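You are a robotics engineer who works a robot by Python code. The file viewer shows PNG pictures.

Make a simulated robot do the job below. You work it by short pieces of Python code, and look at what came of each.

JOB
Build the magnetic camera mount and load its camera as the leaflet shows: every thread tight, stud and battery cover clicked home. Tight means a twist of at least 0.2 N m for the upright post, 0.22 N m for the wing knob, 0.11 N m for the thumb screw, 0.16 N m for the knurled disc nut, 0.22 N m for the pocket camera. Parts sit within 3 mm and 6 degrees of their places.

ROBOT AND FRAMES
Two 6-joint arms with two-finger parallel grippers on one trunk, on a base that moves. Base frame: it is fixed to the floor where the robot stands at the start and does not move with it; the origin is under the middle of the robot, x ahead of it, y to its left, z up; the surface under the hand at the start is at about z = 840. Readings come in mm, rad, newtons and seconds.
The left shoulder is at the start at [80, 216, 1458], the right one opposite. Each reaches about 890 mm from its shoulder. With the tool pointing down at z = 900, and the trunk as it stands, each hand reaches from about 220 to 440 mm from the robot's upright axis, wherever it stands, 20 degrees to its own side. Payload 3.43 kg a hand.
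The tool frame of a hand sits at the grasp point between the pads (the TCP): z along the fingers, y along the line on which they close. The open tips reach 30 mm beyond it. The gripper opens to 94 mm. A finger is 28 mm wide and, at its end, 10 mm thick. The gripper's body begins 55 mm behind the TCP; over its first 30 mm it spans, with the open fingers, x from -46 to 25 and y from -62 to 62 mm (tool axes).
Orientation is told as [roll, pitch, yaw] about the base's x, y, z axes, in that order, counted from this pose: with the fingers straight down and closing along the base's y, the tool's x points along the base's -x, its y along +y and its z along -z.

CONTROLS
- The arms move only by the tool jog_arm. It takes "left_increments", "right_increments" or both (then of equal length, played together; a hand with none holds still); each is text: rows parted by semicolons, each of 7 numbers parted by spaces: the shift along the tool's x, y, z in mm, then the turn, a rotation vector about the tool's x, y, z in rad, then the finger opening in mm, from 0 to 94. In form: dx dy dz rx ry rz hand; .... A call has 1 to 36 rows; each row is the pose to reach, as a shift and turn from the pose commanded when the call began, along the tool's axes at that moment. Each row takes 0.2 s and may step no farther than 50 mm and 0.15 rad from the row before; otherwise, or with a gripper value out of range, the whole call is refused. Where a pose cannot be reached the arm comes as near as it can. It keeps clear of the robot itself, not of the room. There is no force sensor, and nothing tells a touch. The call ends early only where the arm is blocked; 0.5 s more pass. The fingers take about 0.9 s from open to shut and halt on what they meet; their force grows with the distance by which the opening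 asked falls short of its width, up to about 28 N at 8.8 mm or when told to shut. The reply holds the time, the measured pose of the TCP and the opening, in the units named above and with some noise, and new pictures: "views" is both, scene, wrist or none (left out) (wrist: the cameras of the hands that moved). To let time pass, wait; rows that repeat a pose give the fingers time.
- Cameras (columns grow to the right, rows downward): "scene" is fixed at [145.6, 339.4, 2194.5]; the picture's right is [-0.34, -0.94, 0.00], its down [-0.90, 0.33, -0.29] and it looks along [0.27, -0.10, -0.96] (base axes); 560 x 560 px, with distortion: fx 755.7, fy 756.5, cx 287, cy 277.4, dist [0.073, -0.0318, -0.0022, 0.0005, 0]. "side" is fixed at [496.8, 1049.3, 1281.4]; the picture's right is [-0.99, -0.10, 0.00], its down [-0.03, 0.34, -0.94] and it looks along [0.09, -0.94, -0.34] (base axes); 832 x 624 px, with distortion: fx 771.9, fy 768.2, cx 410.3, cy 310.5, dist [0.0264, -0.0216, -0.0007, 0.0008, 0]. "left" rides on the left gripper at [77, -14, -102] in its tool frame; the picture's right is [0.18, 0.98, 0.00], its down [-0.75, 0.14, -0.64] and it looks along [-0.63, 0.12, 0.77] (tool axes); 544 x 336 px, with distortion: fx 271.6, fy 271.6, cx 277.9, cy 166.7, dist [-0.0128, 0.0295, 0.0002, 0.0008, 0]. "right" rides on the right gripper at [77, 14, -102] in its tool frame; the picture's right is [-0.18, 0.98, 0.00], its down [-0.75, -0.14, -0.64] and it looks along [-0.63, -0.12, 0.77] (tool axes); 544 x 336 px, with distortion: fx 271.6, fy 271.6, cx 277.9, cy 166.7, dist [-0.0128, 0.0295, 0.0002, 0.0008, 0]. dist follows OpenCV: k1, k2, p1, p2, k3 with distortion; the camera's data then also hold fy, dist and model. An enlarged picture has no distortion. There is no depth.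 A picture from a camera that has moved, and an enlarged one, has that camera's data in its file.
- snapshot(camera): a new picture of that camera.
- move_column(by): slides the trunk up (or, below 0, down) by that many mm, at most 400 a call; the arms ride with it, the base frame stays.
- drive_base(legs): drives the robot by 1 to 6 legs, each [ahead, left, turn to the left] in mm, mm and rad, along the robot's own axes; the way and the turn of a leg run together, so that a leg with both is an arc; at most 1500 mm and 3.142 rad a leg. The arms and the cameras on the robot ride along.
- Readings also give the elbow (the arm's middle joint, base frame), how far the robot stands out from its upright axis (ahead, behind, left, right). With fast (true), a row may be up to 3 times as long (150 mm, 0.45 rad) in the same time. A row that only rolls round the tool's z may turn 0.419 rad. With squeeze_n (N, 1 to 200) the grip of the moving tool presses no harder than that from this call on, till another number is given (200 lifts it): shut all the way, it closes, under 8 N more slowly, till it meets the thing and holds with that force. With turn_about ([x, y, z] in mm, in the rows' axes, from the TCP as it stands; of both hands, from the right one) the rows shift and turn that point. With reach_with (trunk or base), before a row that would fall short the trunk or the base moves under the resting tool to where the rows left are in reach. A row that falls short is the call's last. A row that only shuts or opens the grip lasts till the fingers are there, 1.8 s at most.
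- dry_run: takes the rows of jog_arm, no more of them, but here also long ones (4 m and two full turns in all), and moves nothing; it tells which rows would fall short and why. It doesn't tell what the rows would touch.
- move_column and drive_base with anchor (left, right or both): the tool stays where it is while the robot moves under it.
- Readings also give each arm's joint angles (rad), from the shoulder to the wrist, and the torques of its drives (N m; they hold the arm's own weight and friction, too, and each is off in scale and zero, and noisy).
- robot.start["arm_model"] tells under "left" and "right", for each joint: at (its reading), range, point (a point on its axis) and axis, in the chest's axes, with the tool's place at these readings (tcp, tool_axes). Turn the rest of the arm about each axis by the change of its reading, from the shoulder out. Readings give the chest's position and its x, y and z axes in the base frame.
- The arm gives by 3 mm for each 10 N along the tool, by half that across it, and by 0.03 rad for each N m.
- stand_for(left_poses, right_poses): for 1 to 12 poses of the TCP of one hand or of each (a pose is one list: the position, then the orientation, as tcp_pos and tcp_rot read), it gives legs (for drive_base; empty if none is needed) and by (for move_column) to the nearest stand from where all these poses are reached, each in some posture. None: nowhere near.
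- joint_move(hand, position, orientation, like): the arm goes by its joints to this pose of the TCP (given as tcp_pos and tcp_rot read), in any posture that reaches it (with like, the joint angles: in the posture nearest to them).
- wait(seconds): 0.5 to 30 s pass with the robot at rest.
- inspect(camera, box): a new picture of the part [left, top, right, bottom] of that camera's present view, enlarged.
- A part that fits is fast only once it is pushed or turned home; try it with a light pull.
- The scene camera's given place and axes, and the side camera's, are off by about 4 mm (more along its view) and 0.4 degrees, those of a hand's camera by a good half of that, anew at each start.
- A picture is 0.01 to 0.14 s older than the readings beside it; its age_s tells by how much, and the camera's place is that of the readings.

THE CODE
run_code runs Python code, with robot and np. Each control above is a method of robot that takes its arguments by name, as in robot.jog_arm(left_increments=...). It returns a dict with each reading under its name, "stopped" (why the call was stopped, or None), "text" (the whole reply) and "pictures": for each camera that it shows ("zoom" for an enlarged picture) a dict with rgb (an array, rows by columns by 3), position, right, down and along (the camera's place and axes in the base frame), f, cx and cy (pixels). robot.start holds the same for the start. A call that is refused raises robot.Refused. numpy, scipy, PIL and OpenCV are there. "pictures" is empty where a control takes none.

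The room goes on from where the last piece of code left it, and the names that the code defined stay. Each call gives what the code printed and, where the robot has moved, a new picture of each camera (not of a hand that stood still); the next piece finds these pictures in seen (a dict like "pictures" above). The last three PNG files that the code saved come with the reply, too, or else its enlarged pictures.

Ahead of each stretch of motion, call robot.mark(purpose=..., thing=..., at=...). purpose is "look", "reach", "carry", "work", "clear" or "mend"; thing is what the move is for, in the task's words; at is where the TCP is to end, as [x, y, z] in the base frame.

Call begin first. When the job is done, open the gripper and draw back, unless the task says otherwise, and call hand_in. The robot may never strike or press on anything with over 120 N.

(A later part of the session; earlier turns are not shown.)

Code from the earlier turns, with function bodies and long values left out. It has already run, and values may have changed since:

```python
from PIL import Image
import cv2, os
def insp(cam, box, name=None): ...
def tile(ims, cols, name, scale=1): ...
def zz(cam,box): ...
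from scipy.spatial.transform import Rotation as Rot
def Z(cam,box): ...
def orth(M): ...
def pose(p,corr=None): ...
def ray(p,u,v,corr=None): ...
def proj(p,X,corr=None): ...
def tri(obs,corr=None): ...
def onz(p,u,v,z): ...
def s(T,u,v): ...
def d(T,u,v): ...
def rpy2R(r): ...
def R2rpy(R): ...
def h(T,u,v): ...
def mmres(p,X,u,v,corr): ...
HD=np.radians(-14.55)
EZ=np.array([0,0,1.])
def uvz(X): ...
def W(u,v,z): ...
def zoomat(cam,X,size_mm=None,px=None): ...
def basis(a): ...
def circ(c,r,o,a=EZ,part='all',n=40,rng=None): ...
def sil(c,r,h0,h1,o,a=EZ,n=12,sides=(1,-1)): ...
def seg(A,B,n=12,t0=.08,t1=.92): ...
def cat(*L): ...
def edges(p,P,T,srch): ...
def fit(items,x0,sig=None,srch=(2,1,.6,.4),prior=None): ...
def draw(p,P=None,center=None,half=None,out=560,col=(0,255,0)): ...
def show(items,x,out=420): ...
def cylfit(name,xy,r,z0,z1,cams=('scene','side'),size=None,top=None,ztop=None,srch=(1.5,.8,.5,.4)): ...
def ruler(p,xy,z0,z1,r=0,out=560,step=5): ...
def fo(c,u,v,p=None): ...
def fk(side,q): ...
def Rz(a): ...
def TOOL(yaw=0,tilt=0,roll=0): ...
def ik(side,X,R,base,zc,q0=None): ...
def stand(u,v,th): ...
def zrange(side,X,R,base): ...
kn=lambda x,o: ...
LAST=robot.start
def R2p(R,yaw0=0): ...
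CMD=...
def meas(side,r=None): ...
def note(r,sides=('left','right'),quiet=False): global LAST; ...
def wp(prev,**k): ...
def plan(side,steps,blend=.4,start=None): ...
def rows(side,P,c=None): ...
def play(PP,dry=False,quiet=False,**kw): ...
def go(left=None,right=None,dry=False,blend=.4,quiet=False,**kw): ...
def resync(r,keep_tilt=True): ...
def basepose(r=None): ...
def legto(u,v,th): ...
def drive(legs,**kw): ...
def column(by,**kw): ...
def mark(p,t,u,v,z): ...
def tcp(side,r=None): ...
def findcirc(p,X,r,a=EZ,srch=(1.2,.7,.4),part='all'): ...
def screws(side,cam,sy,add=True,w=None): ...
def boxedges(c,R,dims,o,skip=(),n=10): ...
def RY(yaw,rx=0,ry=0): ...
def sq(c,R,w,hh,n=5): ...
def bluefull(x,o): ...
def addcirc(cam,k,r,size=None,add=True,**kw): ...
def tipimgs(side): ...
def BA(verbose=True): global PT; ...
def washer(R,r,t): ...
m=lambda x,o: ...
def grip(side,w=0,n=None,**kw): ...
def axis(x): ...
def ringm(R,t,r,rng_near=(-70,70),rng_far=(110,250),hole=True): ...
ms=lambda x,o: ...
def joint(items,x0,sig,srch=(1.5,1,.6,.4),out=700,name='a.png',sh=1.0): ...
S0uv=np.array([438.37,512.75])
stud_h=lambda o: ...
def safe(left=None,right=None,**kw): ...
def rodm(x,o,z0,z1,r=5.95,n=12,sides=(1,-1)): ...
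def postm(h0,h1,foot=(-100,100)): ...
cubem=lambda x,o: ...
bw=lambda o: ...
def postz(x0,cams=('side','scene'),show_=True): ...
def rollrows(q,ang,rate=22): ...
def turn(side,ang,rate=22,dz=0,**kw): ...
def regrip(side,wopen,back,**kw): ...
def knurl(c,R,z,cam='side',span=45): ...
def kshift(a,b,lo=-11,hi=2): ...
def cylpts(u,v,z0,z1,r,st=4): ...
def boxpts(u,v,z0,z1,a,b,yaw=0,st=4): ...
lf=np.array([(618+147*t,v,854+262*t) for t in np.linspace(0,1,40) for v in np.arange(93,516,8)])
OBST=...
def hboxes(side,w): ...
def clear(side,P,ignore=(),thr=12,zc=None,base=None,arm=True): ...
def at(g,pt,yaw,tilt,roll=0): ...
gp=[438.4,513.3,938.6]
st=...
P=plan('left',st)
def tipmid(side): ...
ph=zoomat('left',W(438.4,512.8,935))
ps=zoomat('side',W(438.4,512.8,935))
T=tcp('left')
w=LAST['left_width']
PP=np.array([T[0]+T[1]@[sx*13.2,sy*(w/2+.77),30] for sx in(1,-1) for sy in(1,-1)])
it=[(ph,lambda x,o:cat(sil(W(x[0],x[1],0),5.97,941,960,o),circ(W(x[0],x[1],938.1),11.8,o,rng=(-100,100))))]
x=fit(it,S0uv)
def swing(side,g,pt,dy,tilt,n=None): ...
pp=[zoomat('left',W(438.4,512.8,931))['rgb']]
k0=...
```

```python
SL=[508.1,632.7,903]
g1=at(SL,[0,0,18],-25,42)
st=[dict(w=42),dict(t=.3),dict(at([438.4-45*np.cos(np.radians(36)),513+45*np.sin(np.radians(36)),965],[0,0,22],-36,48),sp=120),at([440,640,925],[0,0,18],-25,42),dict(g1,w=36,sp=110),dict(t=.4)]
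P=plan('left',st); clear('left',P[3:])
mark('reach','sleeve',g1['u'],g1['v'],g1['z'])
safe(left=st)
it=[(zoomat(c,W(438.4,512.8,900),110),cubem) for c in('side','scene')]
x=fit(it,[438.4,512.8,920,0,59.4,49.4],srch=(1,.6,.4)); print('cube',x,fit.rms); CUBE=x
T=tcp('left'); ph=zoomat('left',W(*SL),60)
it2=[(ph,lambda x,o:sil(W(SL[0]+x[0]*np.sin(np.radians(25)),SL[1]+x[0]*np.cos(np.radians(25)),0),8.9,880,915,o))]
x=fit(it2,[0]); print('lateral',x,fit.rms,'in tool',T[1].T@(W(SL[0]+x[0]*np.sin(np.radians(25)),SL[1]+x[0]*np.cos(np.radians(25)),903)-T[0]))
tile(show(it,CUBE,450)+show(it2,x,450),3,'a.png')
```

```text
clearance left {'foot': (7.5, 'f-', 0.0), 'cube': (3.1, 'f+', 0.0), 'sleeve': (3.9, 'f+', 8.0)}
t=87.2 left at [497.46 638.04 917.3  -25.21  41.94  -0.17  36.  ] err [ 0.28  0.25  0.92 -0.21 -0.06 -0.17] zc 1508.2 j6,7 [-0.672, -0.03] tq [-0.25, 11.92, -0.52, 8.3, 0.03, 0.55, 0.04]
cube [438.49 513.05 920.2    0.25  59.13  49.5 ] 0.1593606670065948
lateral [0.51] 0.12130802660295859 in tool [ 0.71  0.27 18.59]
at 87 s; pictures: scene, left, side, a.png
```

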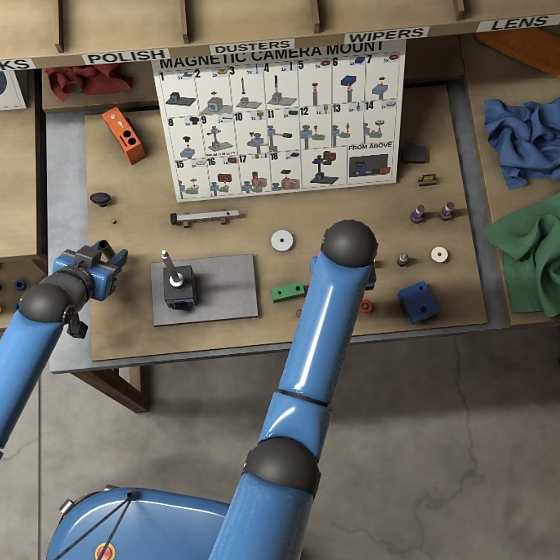

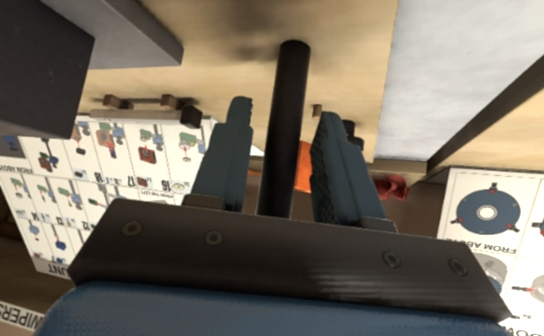

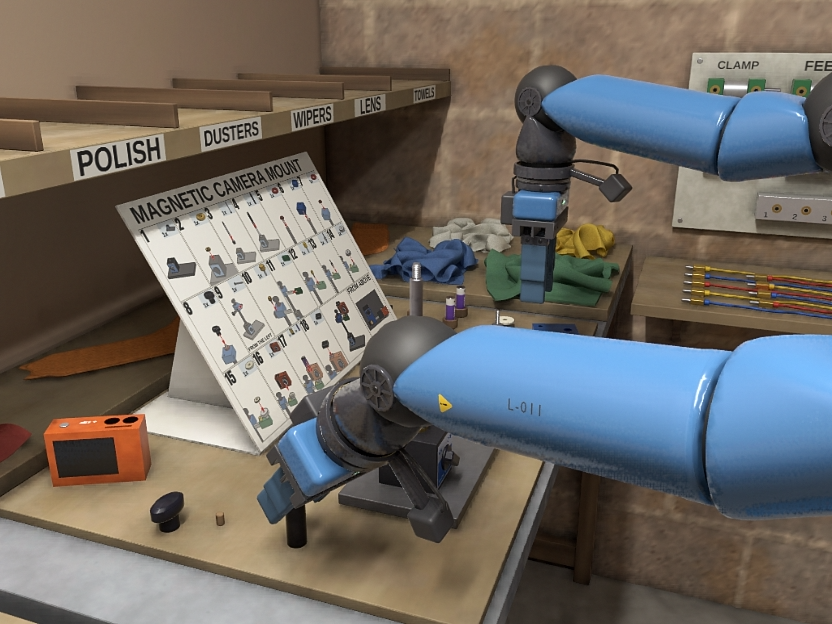

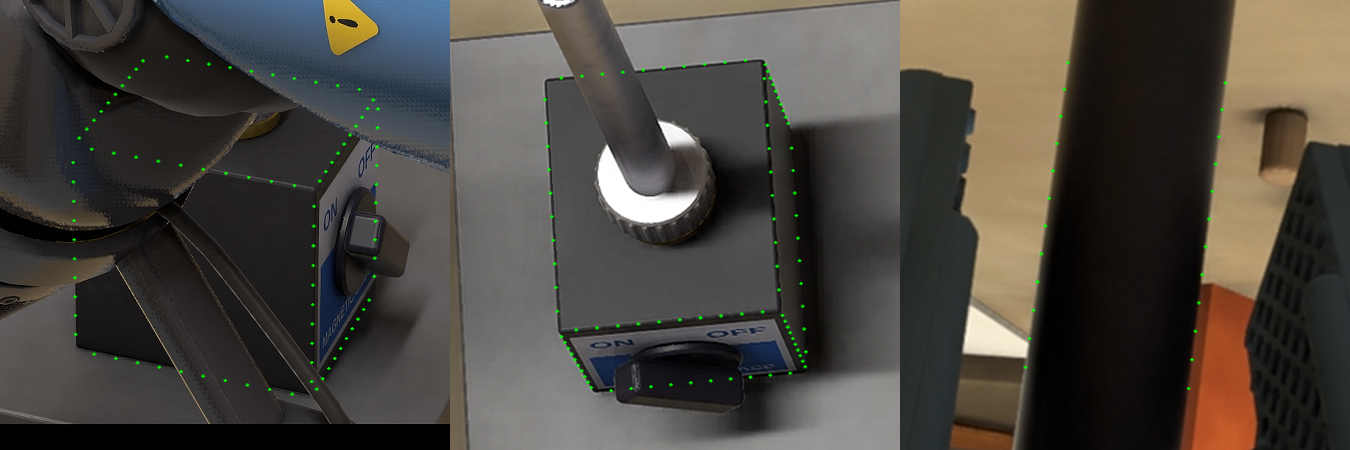

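```python
def topm(x,o):
    c=W(*x[:3]); return cat(circ(c,3.0,o,n=20),sil(c,5.97,-40,-16.5,o,n=10),sil(c,3.92,-12,-3,o,n=6))
it=[(zoomat(c,W(438.4,512.8,1075)),topm) for c in('side','scene')]
x=fit(it,[438.4,512.8,1087.6]); print('post top',x,fit.rms); PTOP=x; ims=show(it,x,420)
grip('left',0,16)
g2=at([PTOP[0],PTOP[1],PTOP[2]+51+5],[0,0,18],-25,42)
mark('carry','sleeve',g2['u'],g2['v'],g2['z'])
st=[dict(dz=25,sp=70),dict(dz=170,du=-20,dv=-15),dict(g2,z=g2['z']+16,v=g2['v']+45,u=g2['u']+15),dict(g2,z=g2['z']+12,sp=150),dict(g2,sp=40),dict(t=.3)]
P=plan('left',st); clear('left',P,ignore=['sleeve']); print(np.array([q[:3]+Rz(-HD)@TOOL(*q[3:6])@[0,0,18]-[0,0,51] for q in P]))
safe(left=st); del OBST['sleeve']
c=W(*PTOP)+EZ*10
ps=zoomat('side',c); pc=zoomat('scene',c); ph=zoomat('left',c)
tile([ps['rgb'],pc['rgb'],cv2.resize(ph['rgb'],None,fx=1.5,fy=1.5),np.hstack(ims)[:,:832]],2,'a.png')
```

```text
post top [ 438.47  512.72 1087.85] 0.12113441499145743
t=89.1 left at [497.71 637.89 917.   -25.21  41.94  -0.17  18.8 ] err [ 0.52  0.1   0.62 -0.21 -0.06 -0.17] zc 1508.2 j6,7 [-0.672, -0.03] tq [-0.38, 12.11, -0.74, 8.38, 0.04, 0.57, -0.01]
clearance left {}
[[ 508.1   632.7   855.49]
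 [ 508.06  632.67  865.54]
 [ 506.49  631.5   887.95]
 [ 502.6   628.58  923.71]
 [ 497.72  624.92  965.2 ]
 [ 492.83  621.23 1006.66]
 [ 484.99  611.12 1044.41]
 [ 472.03  589.86 1075.71]
 [ 457.56  562.79 1098.27]
 [ 446.31  535.99 1106.46]
 [ 440.21  517.95 1102.71]
 [ 438.47  512.72 1096.81]
 [ 438.47  512.72 1093.26]
 [ 438.47  512.72 1092.85]
 [ 438.47  512.72 1092.85]]
t=92.2 left at [ 428.08  517.65 1157.4   -25.16   41.88   -0.06   18.7 ] err [ 0.53 -0.16  0.17 -0.16 -0.12 -0.06] zc 1508.2 j6,7 [-1.44, 0.267] tq [0.43, 14.31, -0.61, 8.27, -0.13, 0.64, 0.01]
at 92 s; pictures: scene, left, side, a.png
```

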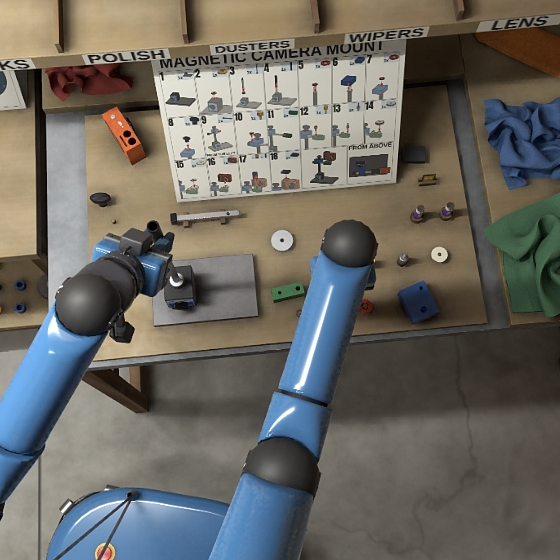

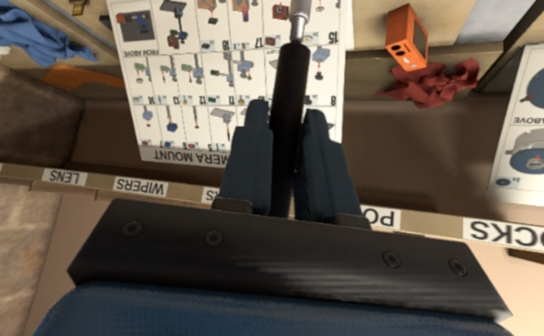

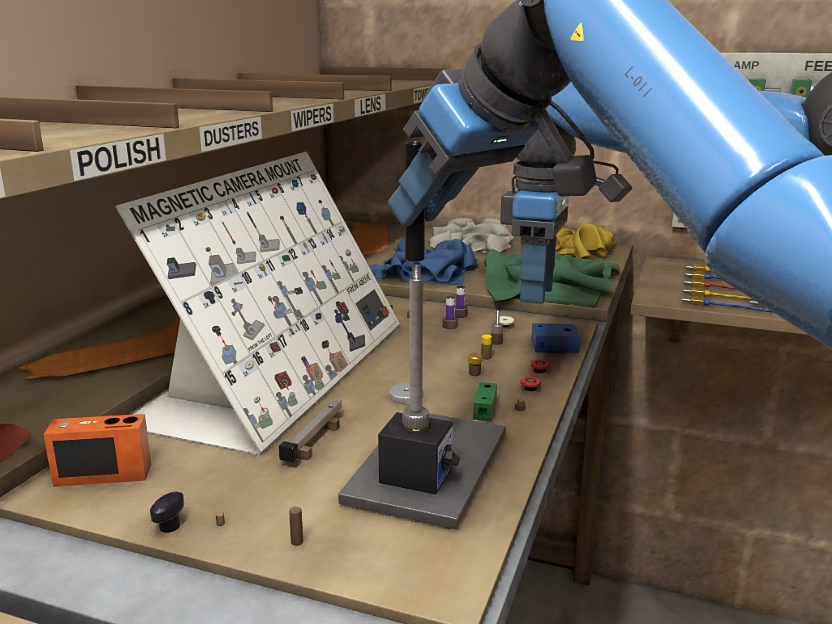

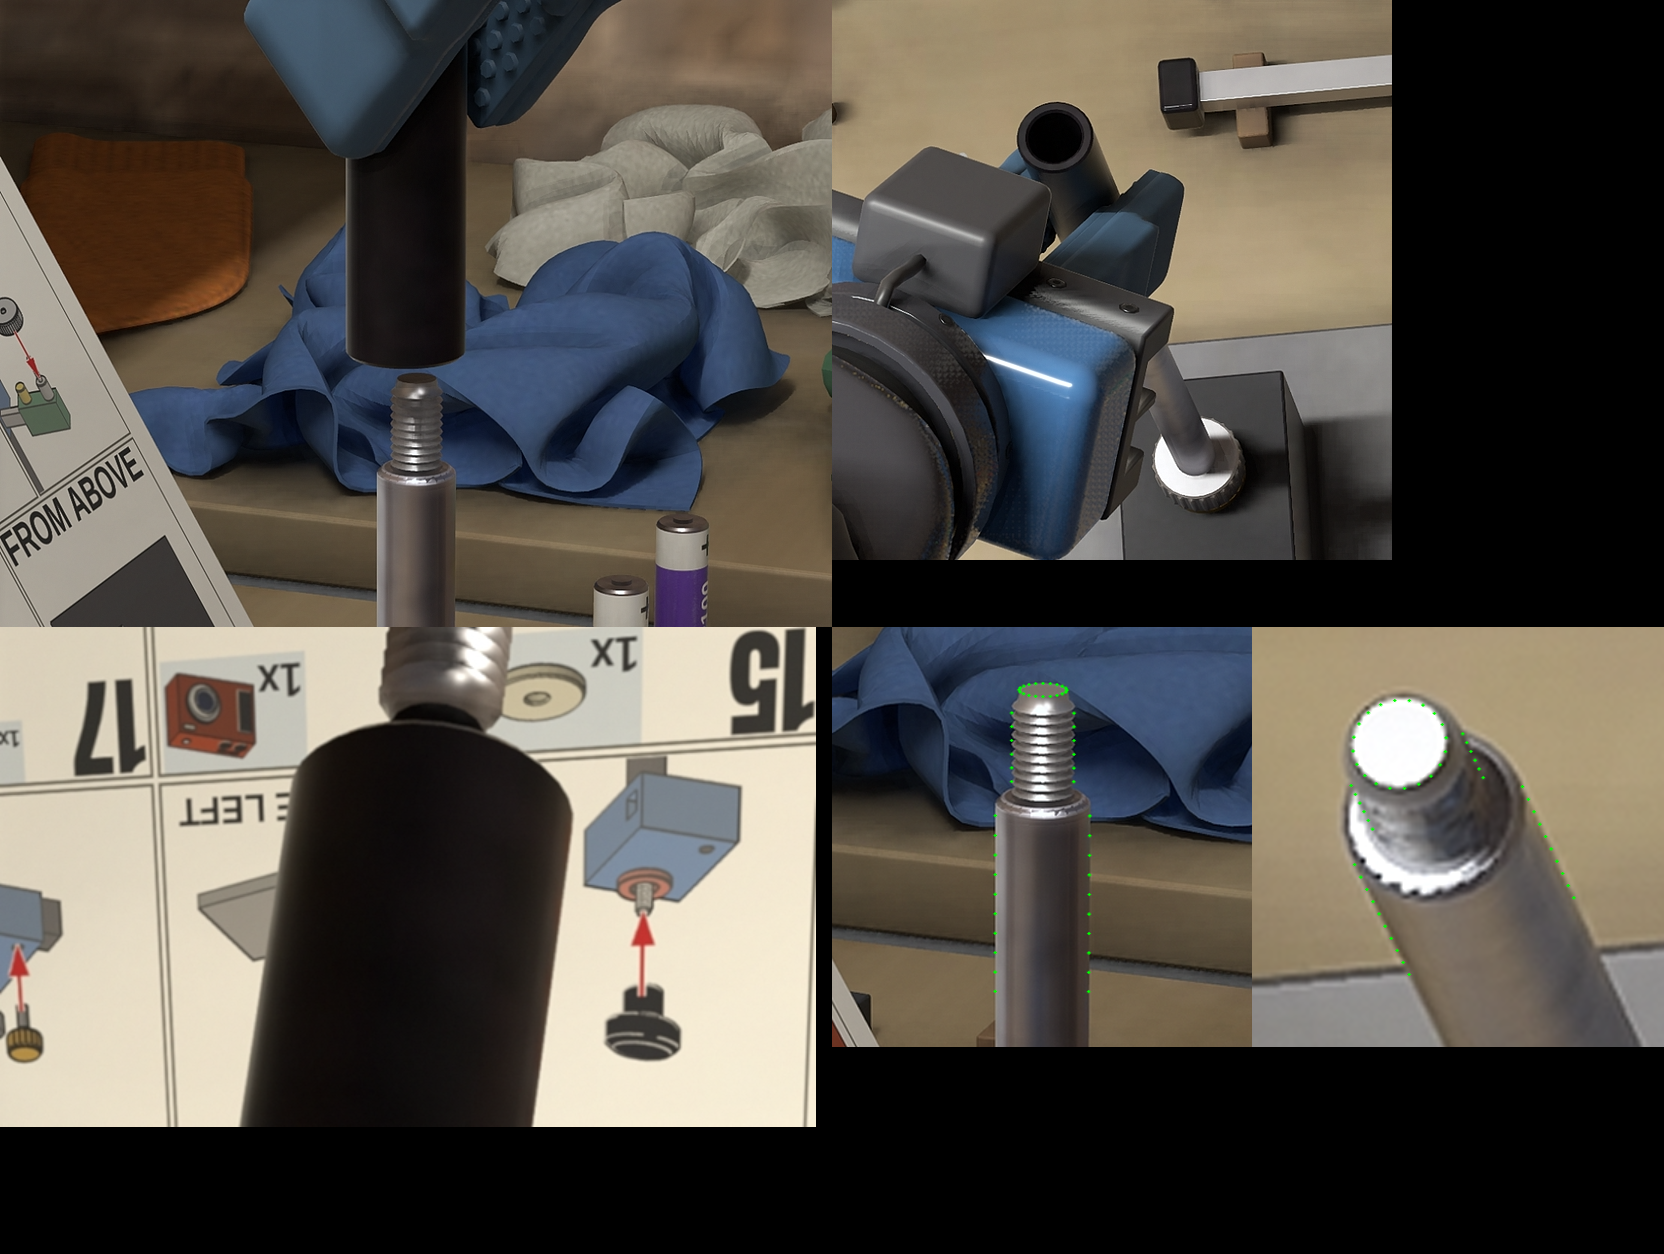

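```python
def slv(h0,h1,bot=True,top=False):
    def m(x,o):
        b=W(*x[:3]); a=axis(x[3:5]); L=[sil(b,8.95,h0,h1,o,a,n=12)]
        if bot: L.append(circ(b+a*.5,8.7,o,a,rng=(-60,60),n=12))
        if top: L.append(circ(b+a*x[5],8.7,o,a,rng=(100,260),n=16))
        return cat(*L)
    return m
ph=zoomat('left',W(*PTOP)+EZ*5,60)
mh=slv(3,30); ps2=zoomat('side',W(*PTOP)+EZ*70)
it=[(ps,slv(3,30)),(pc,slv(85,100,False,True)),(ph,lambda x,o:cat(mh(x,o),sil(W(*PTOP),3.92,-9,-3,o,n=8))),(ps2,lambda x,o:sil(W(*x[:3]),8.95,92,101,o,axis(x[3:5]),n=8,sides=(-1,)))]
x=joint(it,[439.8,513,1092.5,0,0,103],[3,3,3,2,2,.5],out=420); print('sleeve - post',x[:3]-PTOP); xs=x
```

```text
fit [ 440.54  512.13 1091.     -0.11   -0.34  102.56] shift [array([ 0.7 ,  0.39, -0.07])] rms 0.18 (127, 136)
sleeve - post [ 2.07 -0.59  3.15]
at 92 s; pictures: a.png
```

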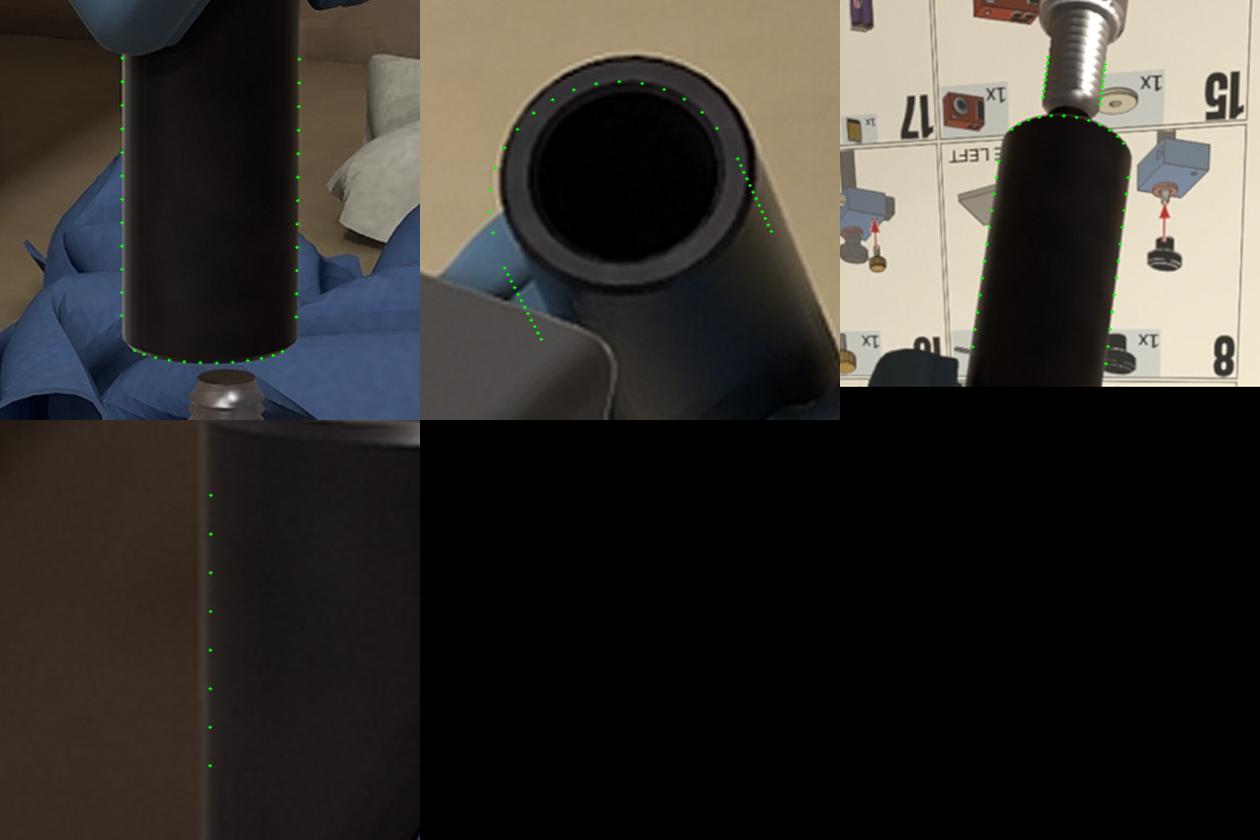

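```python
mt=lambda x,o: cat(circ(W(*x[:3])+axis(x[3:5])*(x[5]-.4),8.95,o,rng=(100,260),n=16),circ(W(*x[:3])+axis(x[3:5])*(x[5]),6.75,o,n=20),sil(W(*x[:3]),8.95,60,100,o,axis(x[3:5]),n=8,sides=(1,)))
it[1]=(pc,mt); it[3]=(zoomat('side',W(*PTOP)+EZ*100),lambda x,o:cat(sil(W(*x[:3]),8.95,92,101,o,axis(x[3:5]),n=8,sides=(-1,))))
x=joint(it,[440.3,512.1,1091,0.3,0.3,103.5],[3,3,3,2,2,.4],out=420,srch=(.8,.6,.4)); print('sleeve - post',x[:3]-PTOP); xs=x
```

```text
fit [ 440.22  512.32 1090.96    0.59    0.65  103.63] shift [array([ 0.85,  0.34, -0.04])] rms 0.11 (132, 140)
sleeve - post [ 1.75 -0.4   3.1 ]
at 92 s; pictures: a.png
```

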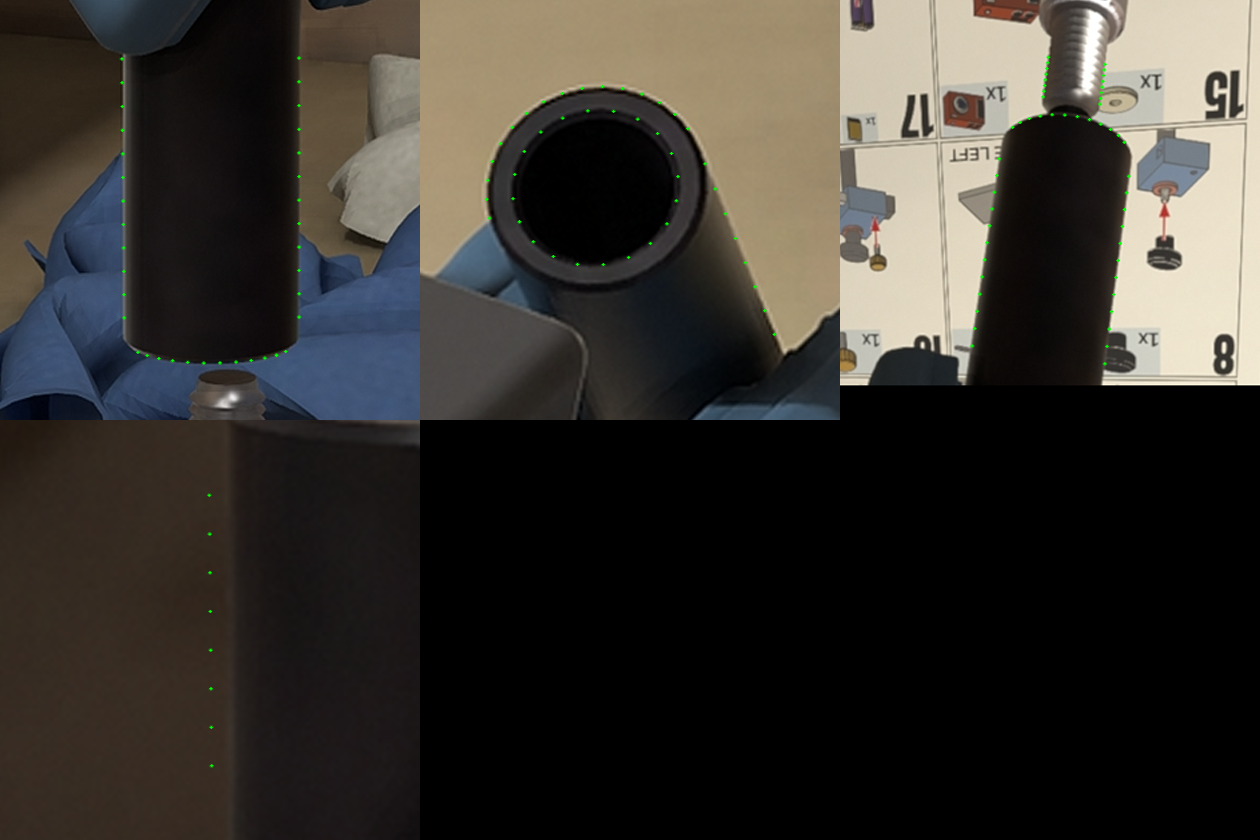

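```python
def adj(side,c,shift=(0,0,0),rot=(0,0,0),q=None):
    """new pose: turn by rot (degrees about U,V,Z) about c, then shift (table axes)"""
    q=CMD[side] if q is None else q
    dR=Rot.from_rotvec(np.radians(rot)).as_matrix(); X=np.array(c)+dR@(q[:3]-np.array(c))+shift
    a=R2p(Rz(HD)@dR@Rz(-HD)@TOOL(*q[3:6]),q[3]); return dict(u=X[0],v=X[1],z=X[2],yaw=a[0],tilt=a[1],roll=a[2])
a=adj('left',xs[:3],(-1.7,.4,-1),(-.45,-.3,0))
safe(left=[dict(a,t=.3),dict(dz=-24,sp=25),dict(t=.3)])
tile([zoomat('side',W(*PTOP))['rgb']],1,'a.png')
```

```text
t=94.5 left at [ 425.48  518.93 1132.8   -24.81   42.17   -0.57   18.7 ] err [-0.03  0.2   0.68 -0.07 -0.29 -0.19] zc 1508.2 j6,7 [-1.363, 0.288] tq [-0.21, 13.81, -0.68, 8.95, -0.13, 0.65, 0.0]
at 94 s; pictures: scene, left, side, a.png
```

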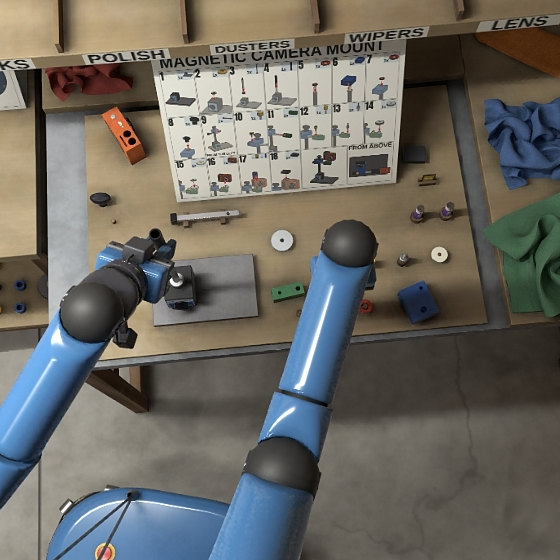

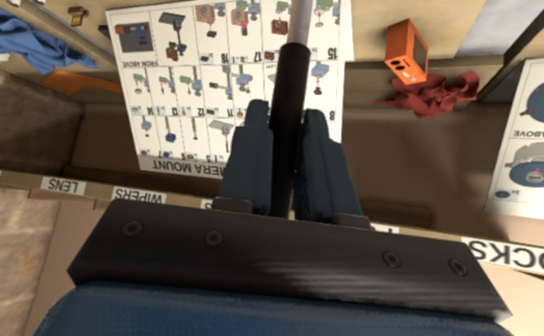

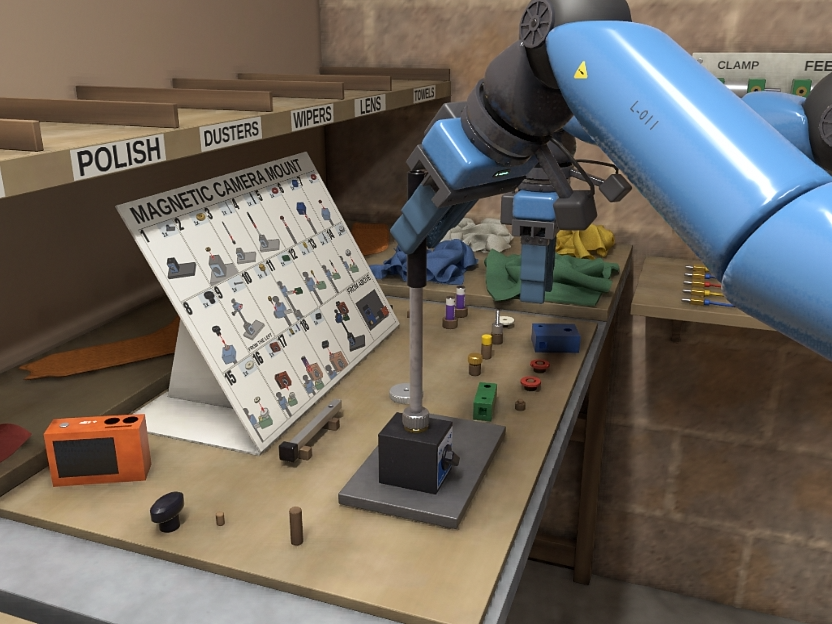

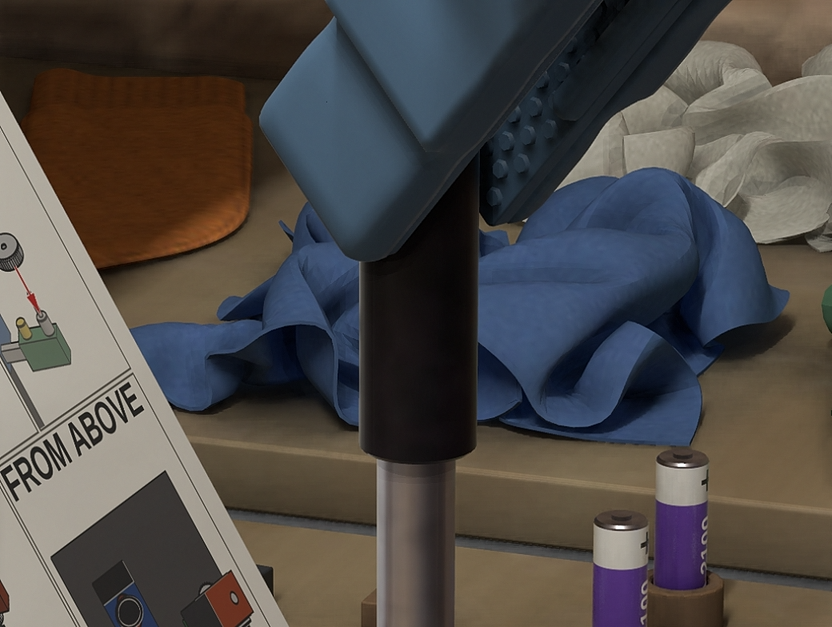

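```python
safe(left=[dict(dz=-120,du=.2,sp=80),dict(dz=-7.8,sp=20),dict(t=.2)])
tile([zoomat('side',W(438.4,512.8,945))['rgb'],zoomat('left',W(438.4,512.8,945))['rgb']],2,'a.png')
```

```text
t=97.1 left at [ 425.4   519.64 1004.    -24.75   42.46   -0.57   18.7 ] err [-0.31  0.91 -0.32 -0.01 -0.01 -0.19] zc 1508.2 j6,7 [-0.981, 0.382] tq [-0.12, 13.04, -0.93, 9.03, -0.28, 0.66, -0.01]
at 97 s; pictures: scene, left, side, a.png
```

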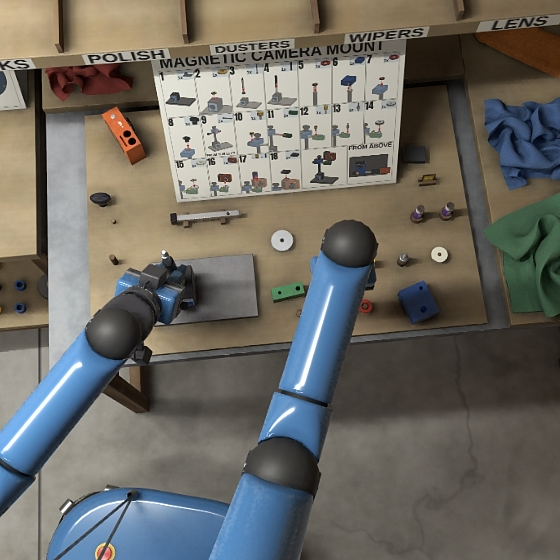

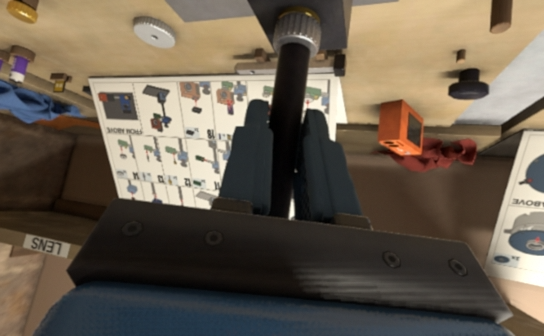

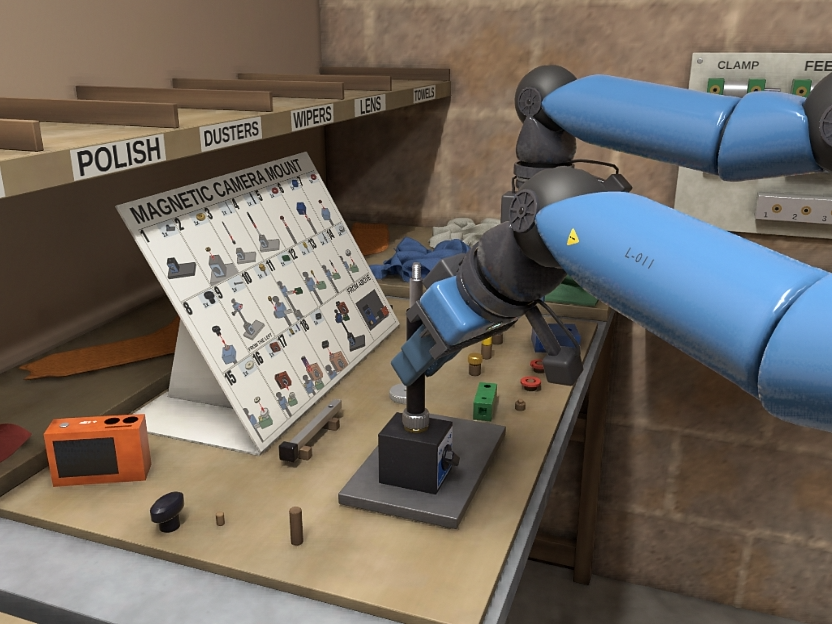

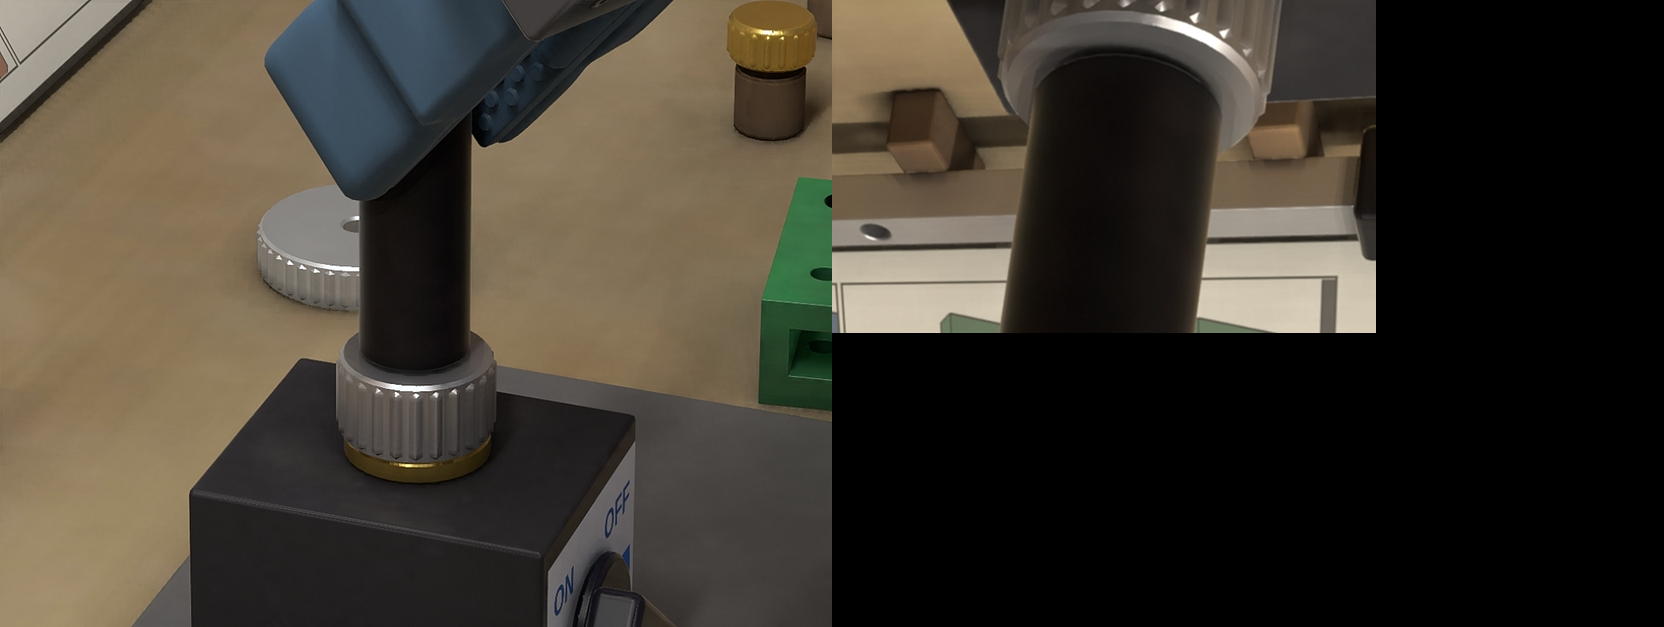

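```python
OBST['sleeve']=cylpts(438.4,512.8,938,1042,9)
L=[dict(w=40),dict(t=.3),dict(du=-42,dv=22,dz=25,sp=120),dict(u=430,v=640,z=1090,tilt=32,roll=0),dict(u=560,v=665,z=1170,tilt=12,yaw=-5),dict(u=628,v=650,z=1232,tilt=0,yaw=0,w=56)]
clear('left',plan('left',L)[2:])
mark('clear','sleeve',628,650,1232)
safe(left=L)
mark('reach','red washer',378.3,243.4,889)
safe(right=[dict(u=377.6,v=242.8,z=900,w=38,sp=150),dict(z=889.5,sp=50),dict(t=.3)])
def rel(side,X): T=tcp(side); return T[1].T@(W(*X[:3])-T[0])
def ringfit(side,c,R,t,r=None):
    m=lambda x,o: cat(circ(W(*x[:3]),R,o,rng=(120,240),n=16),circ(W(*x[:3])-EZ*t,R,o,rng=(-60,60),n=16))
    it=[(zoomat(side,W(*c)),m)]; x=fit(it,c,[3,3,.2],srch=(2,1,.6,.4)); print('ring',x,round(fit.rms,2),'in tool',rel(side,x)); tile(show(it,x),1,'a.png'); return x
x=ringfit('right',[378.3,243.4,863.3],12.95,2.3)
```

```text
clearance left {'post': (10.9, 'F-', 0.0), 'sleeve': (8.0, 'f+', 0.0)}
t=101.7 left at [ 626.81  651.57 1233.     -0.06    0.06    0.06   58.6 ] err [-1.19  1.57  1.   -0.06  0.06  0.06] zc 1508.2 j6,7 [-1.812, 0.326] tq [-0.41, 23.16, -0.58, 8.23, 0.04, -0.05, -0.01]
t=103.6 right at [377.51 244.79 889.4   -0.23   0.23   0.06  38.4 ] err [-0.09  1.99 -0.1  -0.23  0.23  0.06] zc 1508.2 j6,7 [-1.197, -0.391] tq [0.95, 18.47, -1.37, 6.4, 0.06, 0.14, 0.06]
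ring [377.46 243.27 863.38] 0.04 in tool [ 0.14 -1.54 26.02]
at 104 s; pictures: scene, right, left, side, a.png
```

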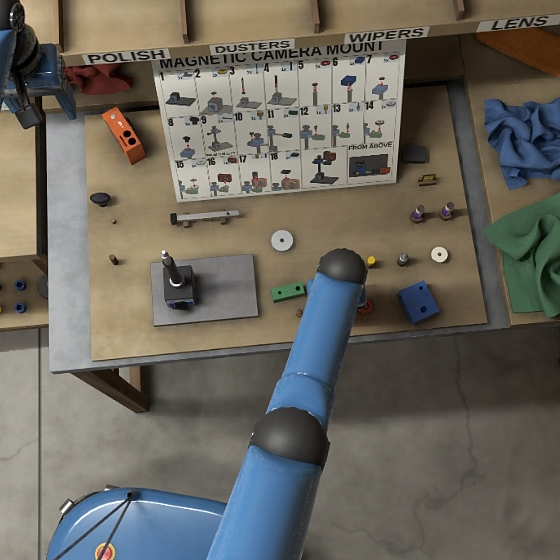

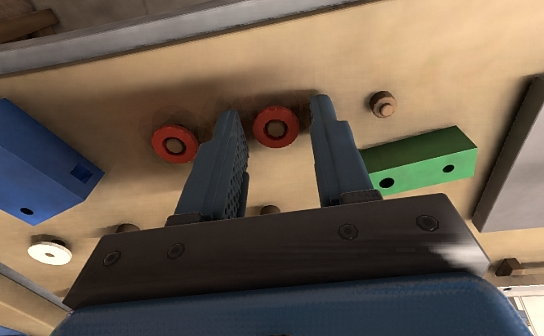

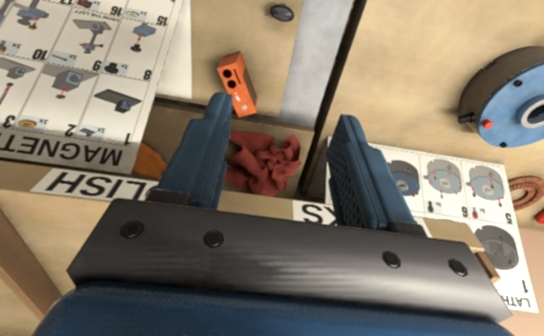

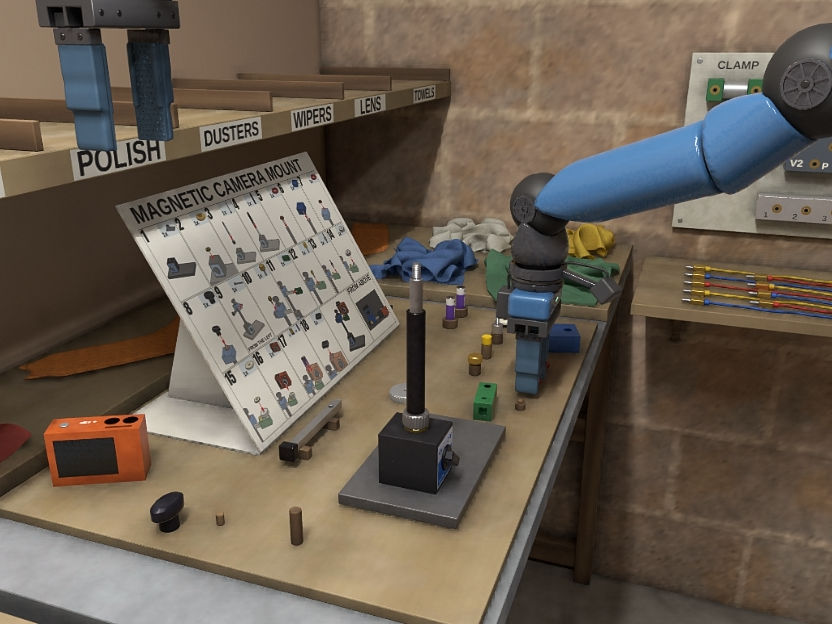

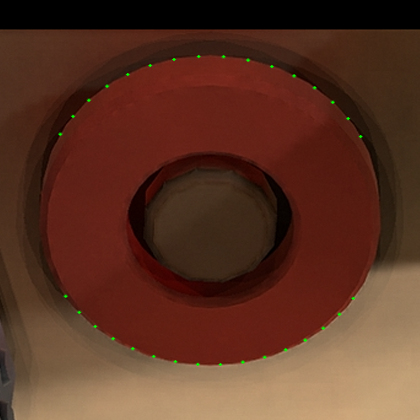

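```python
def shut(side,n,**k):
    q=wp(CMD[side],**k); return play({side:np.array(([q,q] if k else [])+[wp(q,w=0)]*2)},squeeze_n=n)
shut('right',15,dv=-1.6)
mark('carry','red washer',438.4,512.8,1119)
st=[dict(dz=14,sp=60),dict(u=400,v=290,z=1000,yaw=-10),dict(u=440,v=420,z=1122,yaw=-35),dict(u=438.2,v=511.8,z=1126,yaw=-45,sp=180),dict(z=1119.5,sp=40),dict(t=.3)]
clear('right',plan('right',st)); safe(right=st)
def redfit(side,name='a.png',tgt=True):
    T=tcp(side); c=uvz(T[0]+T[1]@[0,0,26]); ph=zoomat(side,W(*c)); ps=zoomat('side',W(*c)-EZ*10)
    mh=lambda x,o: cat(circ(W(*x[:3]),12.95,o,axis(x[3:5]),rng=(135,225),n=16),circ(W(*x[:3])-axis(x[3:5])*2.3,12.95,o,axis(x[3:5]),rng=(-50,50),n=16),
        circ(W(*PTOP),3.0,o,rng=(110,250),n=12),sil(W(*PTOP),8.95,-100,-60,o,n=8))
    ms=lambda x,o: cat(circ(W(*x[:3]),12.95,o,axis(x[3:5]),rng=(90,175),n=16),circ(W(*x[:3])-axis(x[3:5])*2.3,12.95,o,axis(x[3:5]),rng=(-10,90),n=16),sil(W(*x[:3]),12.95,-2,-.3,o,n=4,sides=(1,)))
    x=joint([(ph,mh),(ps,ms)],[*c,0,0],[3,3,3,3,3],name=name); print('washer - post',x[:3]-PTOP); return x
x=redfit('right')
```

```text
t=105.4 right at [378.25 243.54 887.9   -0.23   0.11   0.17  24.3 ] err [ 0.65  2.34 -1.6  -0.23  0.11  0.17] zc 1508.2 j6,7 [-1.189, -0.396] tq [1.14, 18.89, -1.31, 6.46, 0.0, 0.22, 0.06]
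clearance right {'post': (1.5, 'f+', 13.0), 'table': (10.6, 'f-', 0.0)}
t=108.5 right at [ 440.1   511.16 1119.1   -45.09   -0.      0.     24.3 ] err [ 1.9  -0.64 -0.4  -0.09 -0.    0.  ] zc 1508.2 j6,7 [-1.946, 0.901] tq [1.19, 19.25, -1.27, 7.09, 0.13, 0.23, 0.01]
fit [ 439.88  510.49 1092.21   -2.76   -1.13] shift [array([ 2.08, -0.42, -0.19])] rms 0.08 (80, 96)
washer - post [ 1.41 -2.23  4.35]
at 109 s; pictures: scene, right, side, a.png
```

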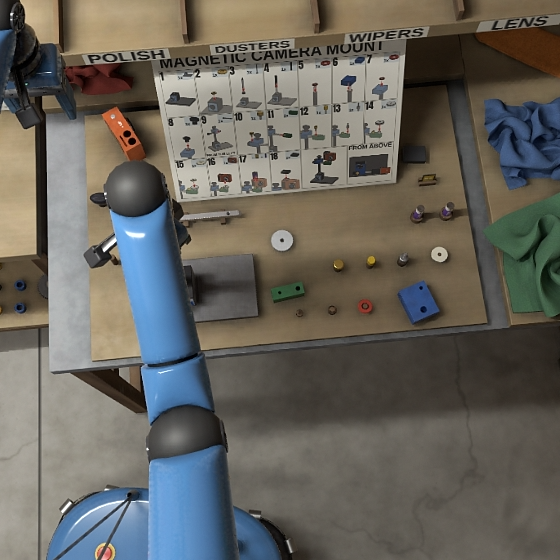

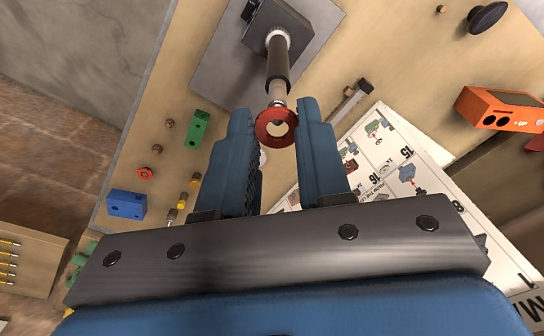

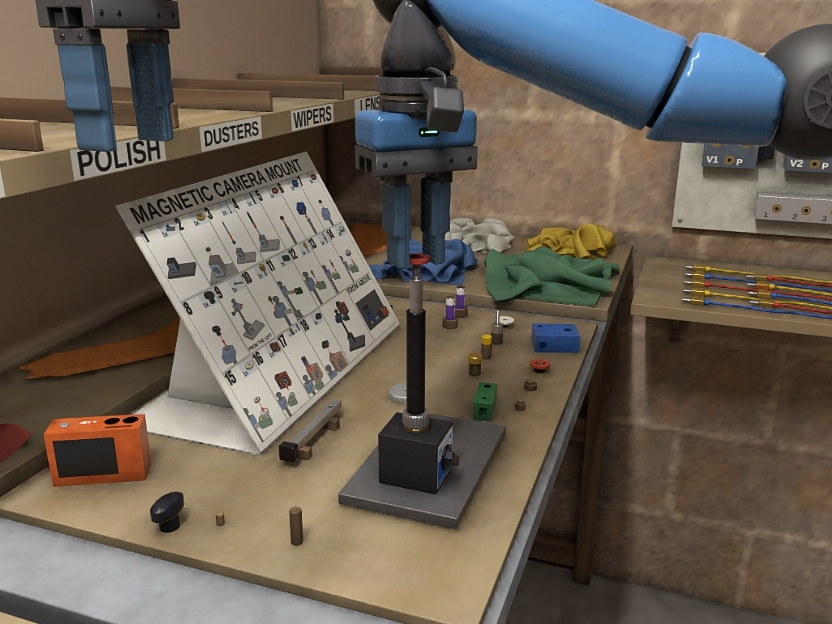

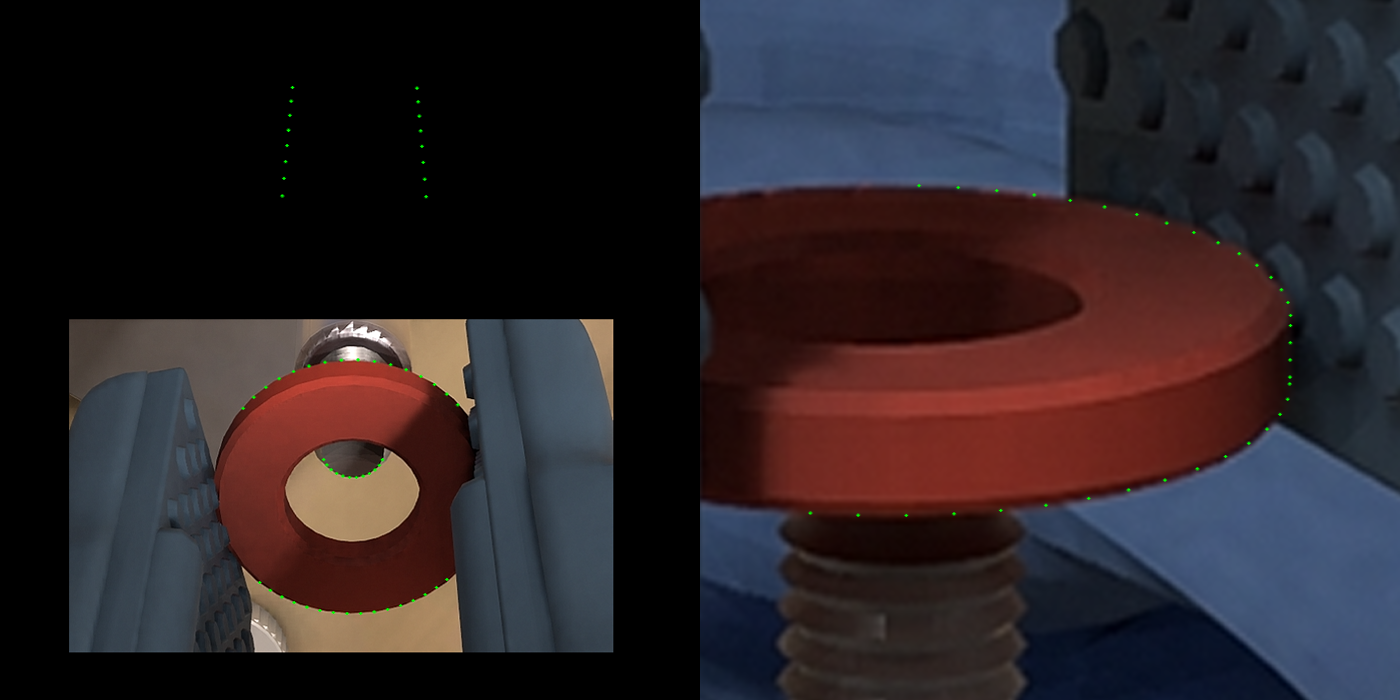

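```python
safe(right=[dict(du=-1.6,dv=1.9,t=.25),dict(dz=-13,sp=25),dict(t=.3)])
def redfit(side,name='a.png'):
    T=tcp(side); c=uvz(T[0]+T[1]@[0,0,26.5]); ph=zoomat(side,W(*c)); ps=zoomat('side',W(*c)-EZ*10)
    mh=lambda x,o: cat(circ(W(*x[:3]),12.95,o,axis(x[3:5]),rng=(135,225),n=16),circ(W(*x[:3])-axis(x[3:5])*2.3,12.95,o,axis(x[3:5]),rng=(-50,50),n=16),
        circ(W(*PTOP),3.0,o,n=20))
    ms=lambda x,o: cat(circ(W(*x[:3]),12.95,o,axis(x[3:5]),rng=(90,175),n=16),circ(W(*x[:3])-axis(x[3:5])*2.3,12.95,o,axis(x[3:5]),rng=(-10,90),n=16),sil(W(*x[:3]),12.95,-2,-.3,o,n=4,sides=(1,)))
    x=joint([(ph,mh),(ps,ms)],[*c,-2,-1.5],[3,3,3,3,3],name=name,out=560); print('washer - post',x[:3]-PTOP); return x
x=redfit('right')
```

```text
t=110.2 right at [ 437.31  513.53 1105.9   -45.04   -0.06   -0.06   24.3 ] err [ 0.71 -0.17 -0.6  -0.04 -0.06 -0.06] zc 1508.2 j6,7 [-1.918, 0.904] tq [1.0, 19.56, -1.2, 6.86, 0.08, 0.22, 0.06]
fit [ 437.73  513.44 1079.74   -3.27   -0.94] shift [array([ 1.44, -0.15,  0.5 ])] rms 0.08 (88, 88)
washer - post [-0.74  0.72 -8.11]
at 110 s; pictures: scene, right, side, a.png
```

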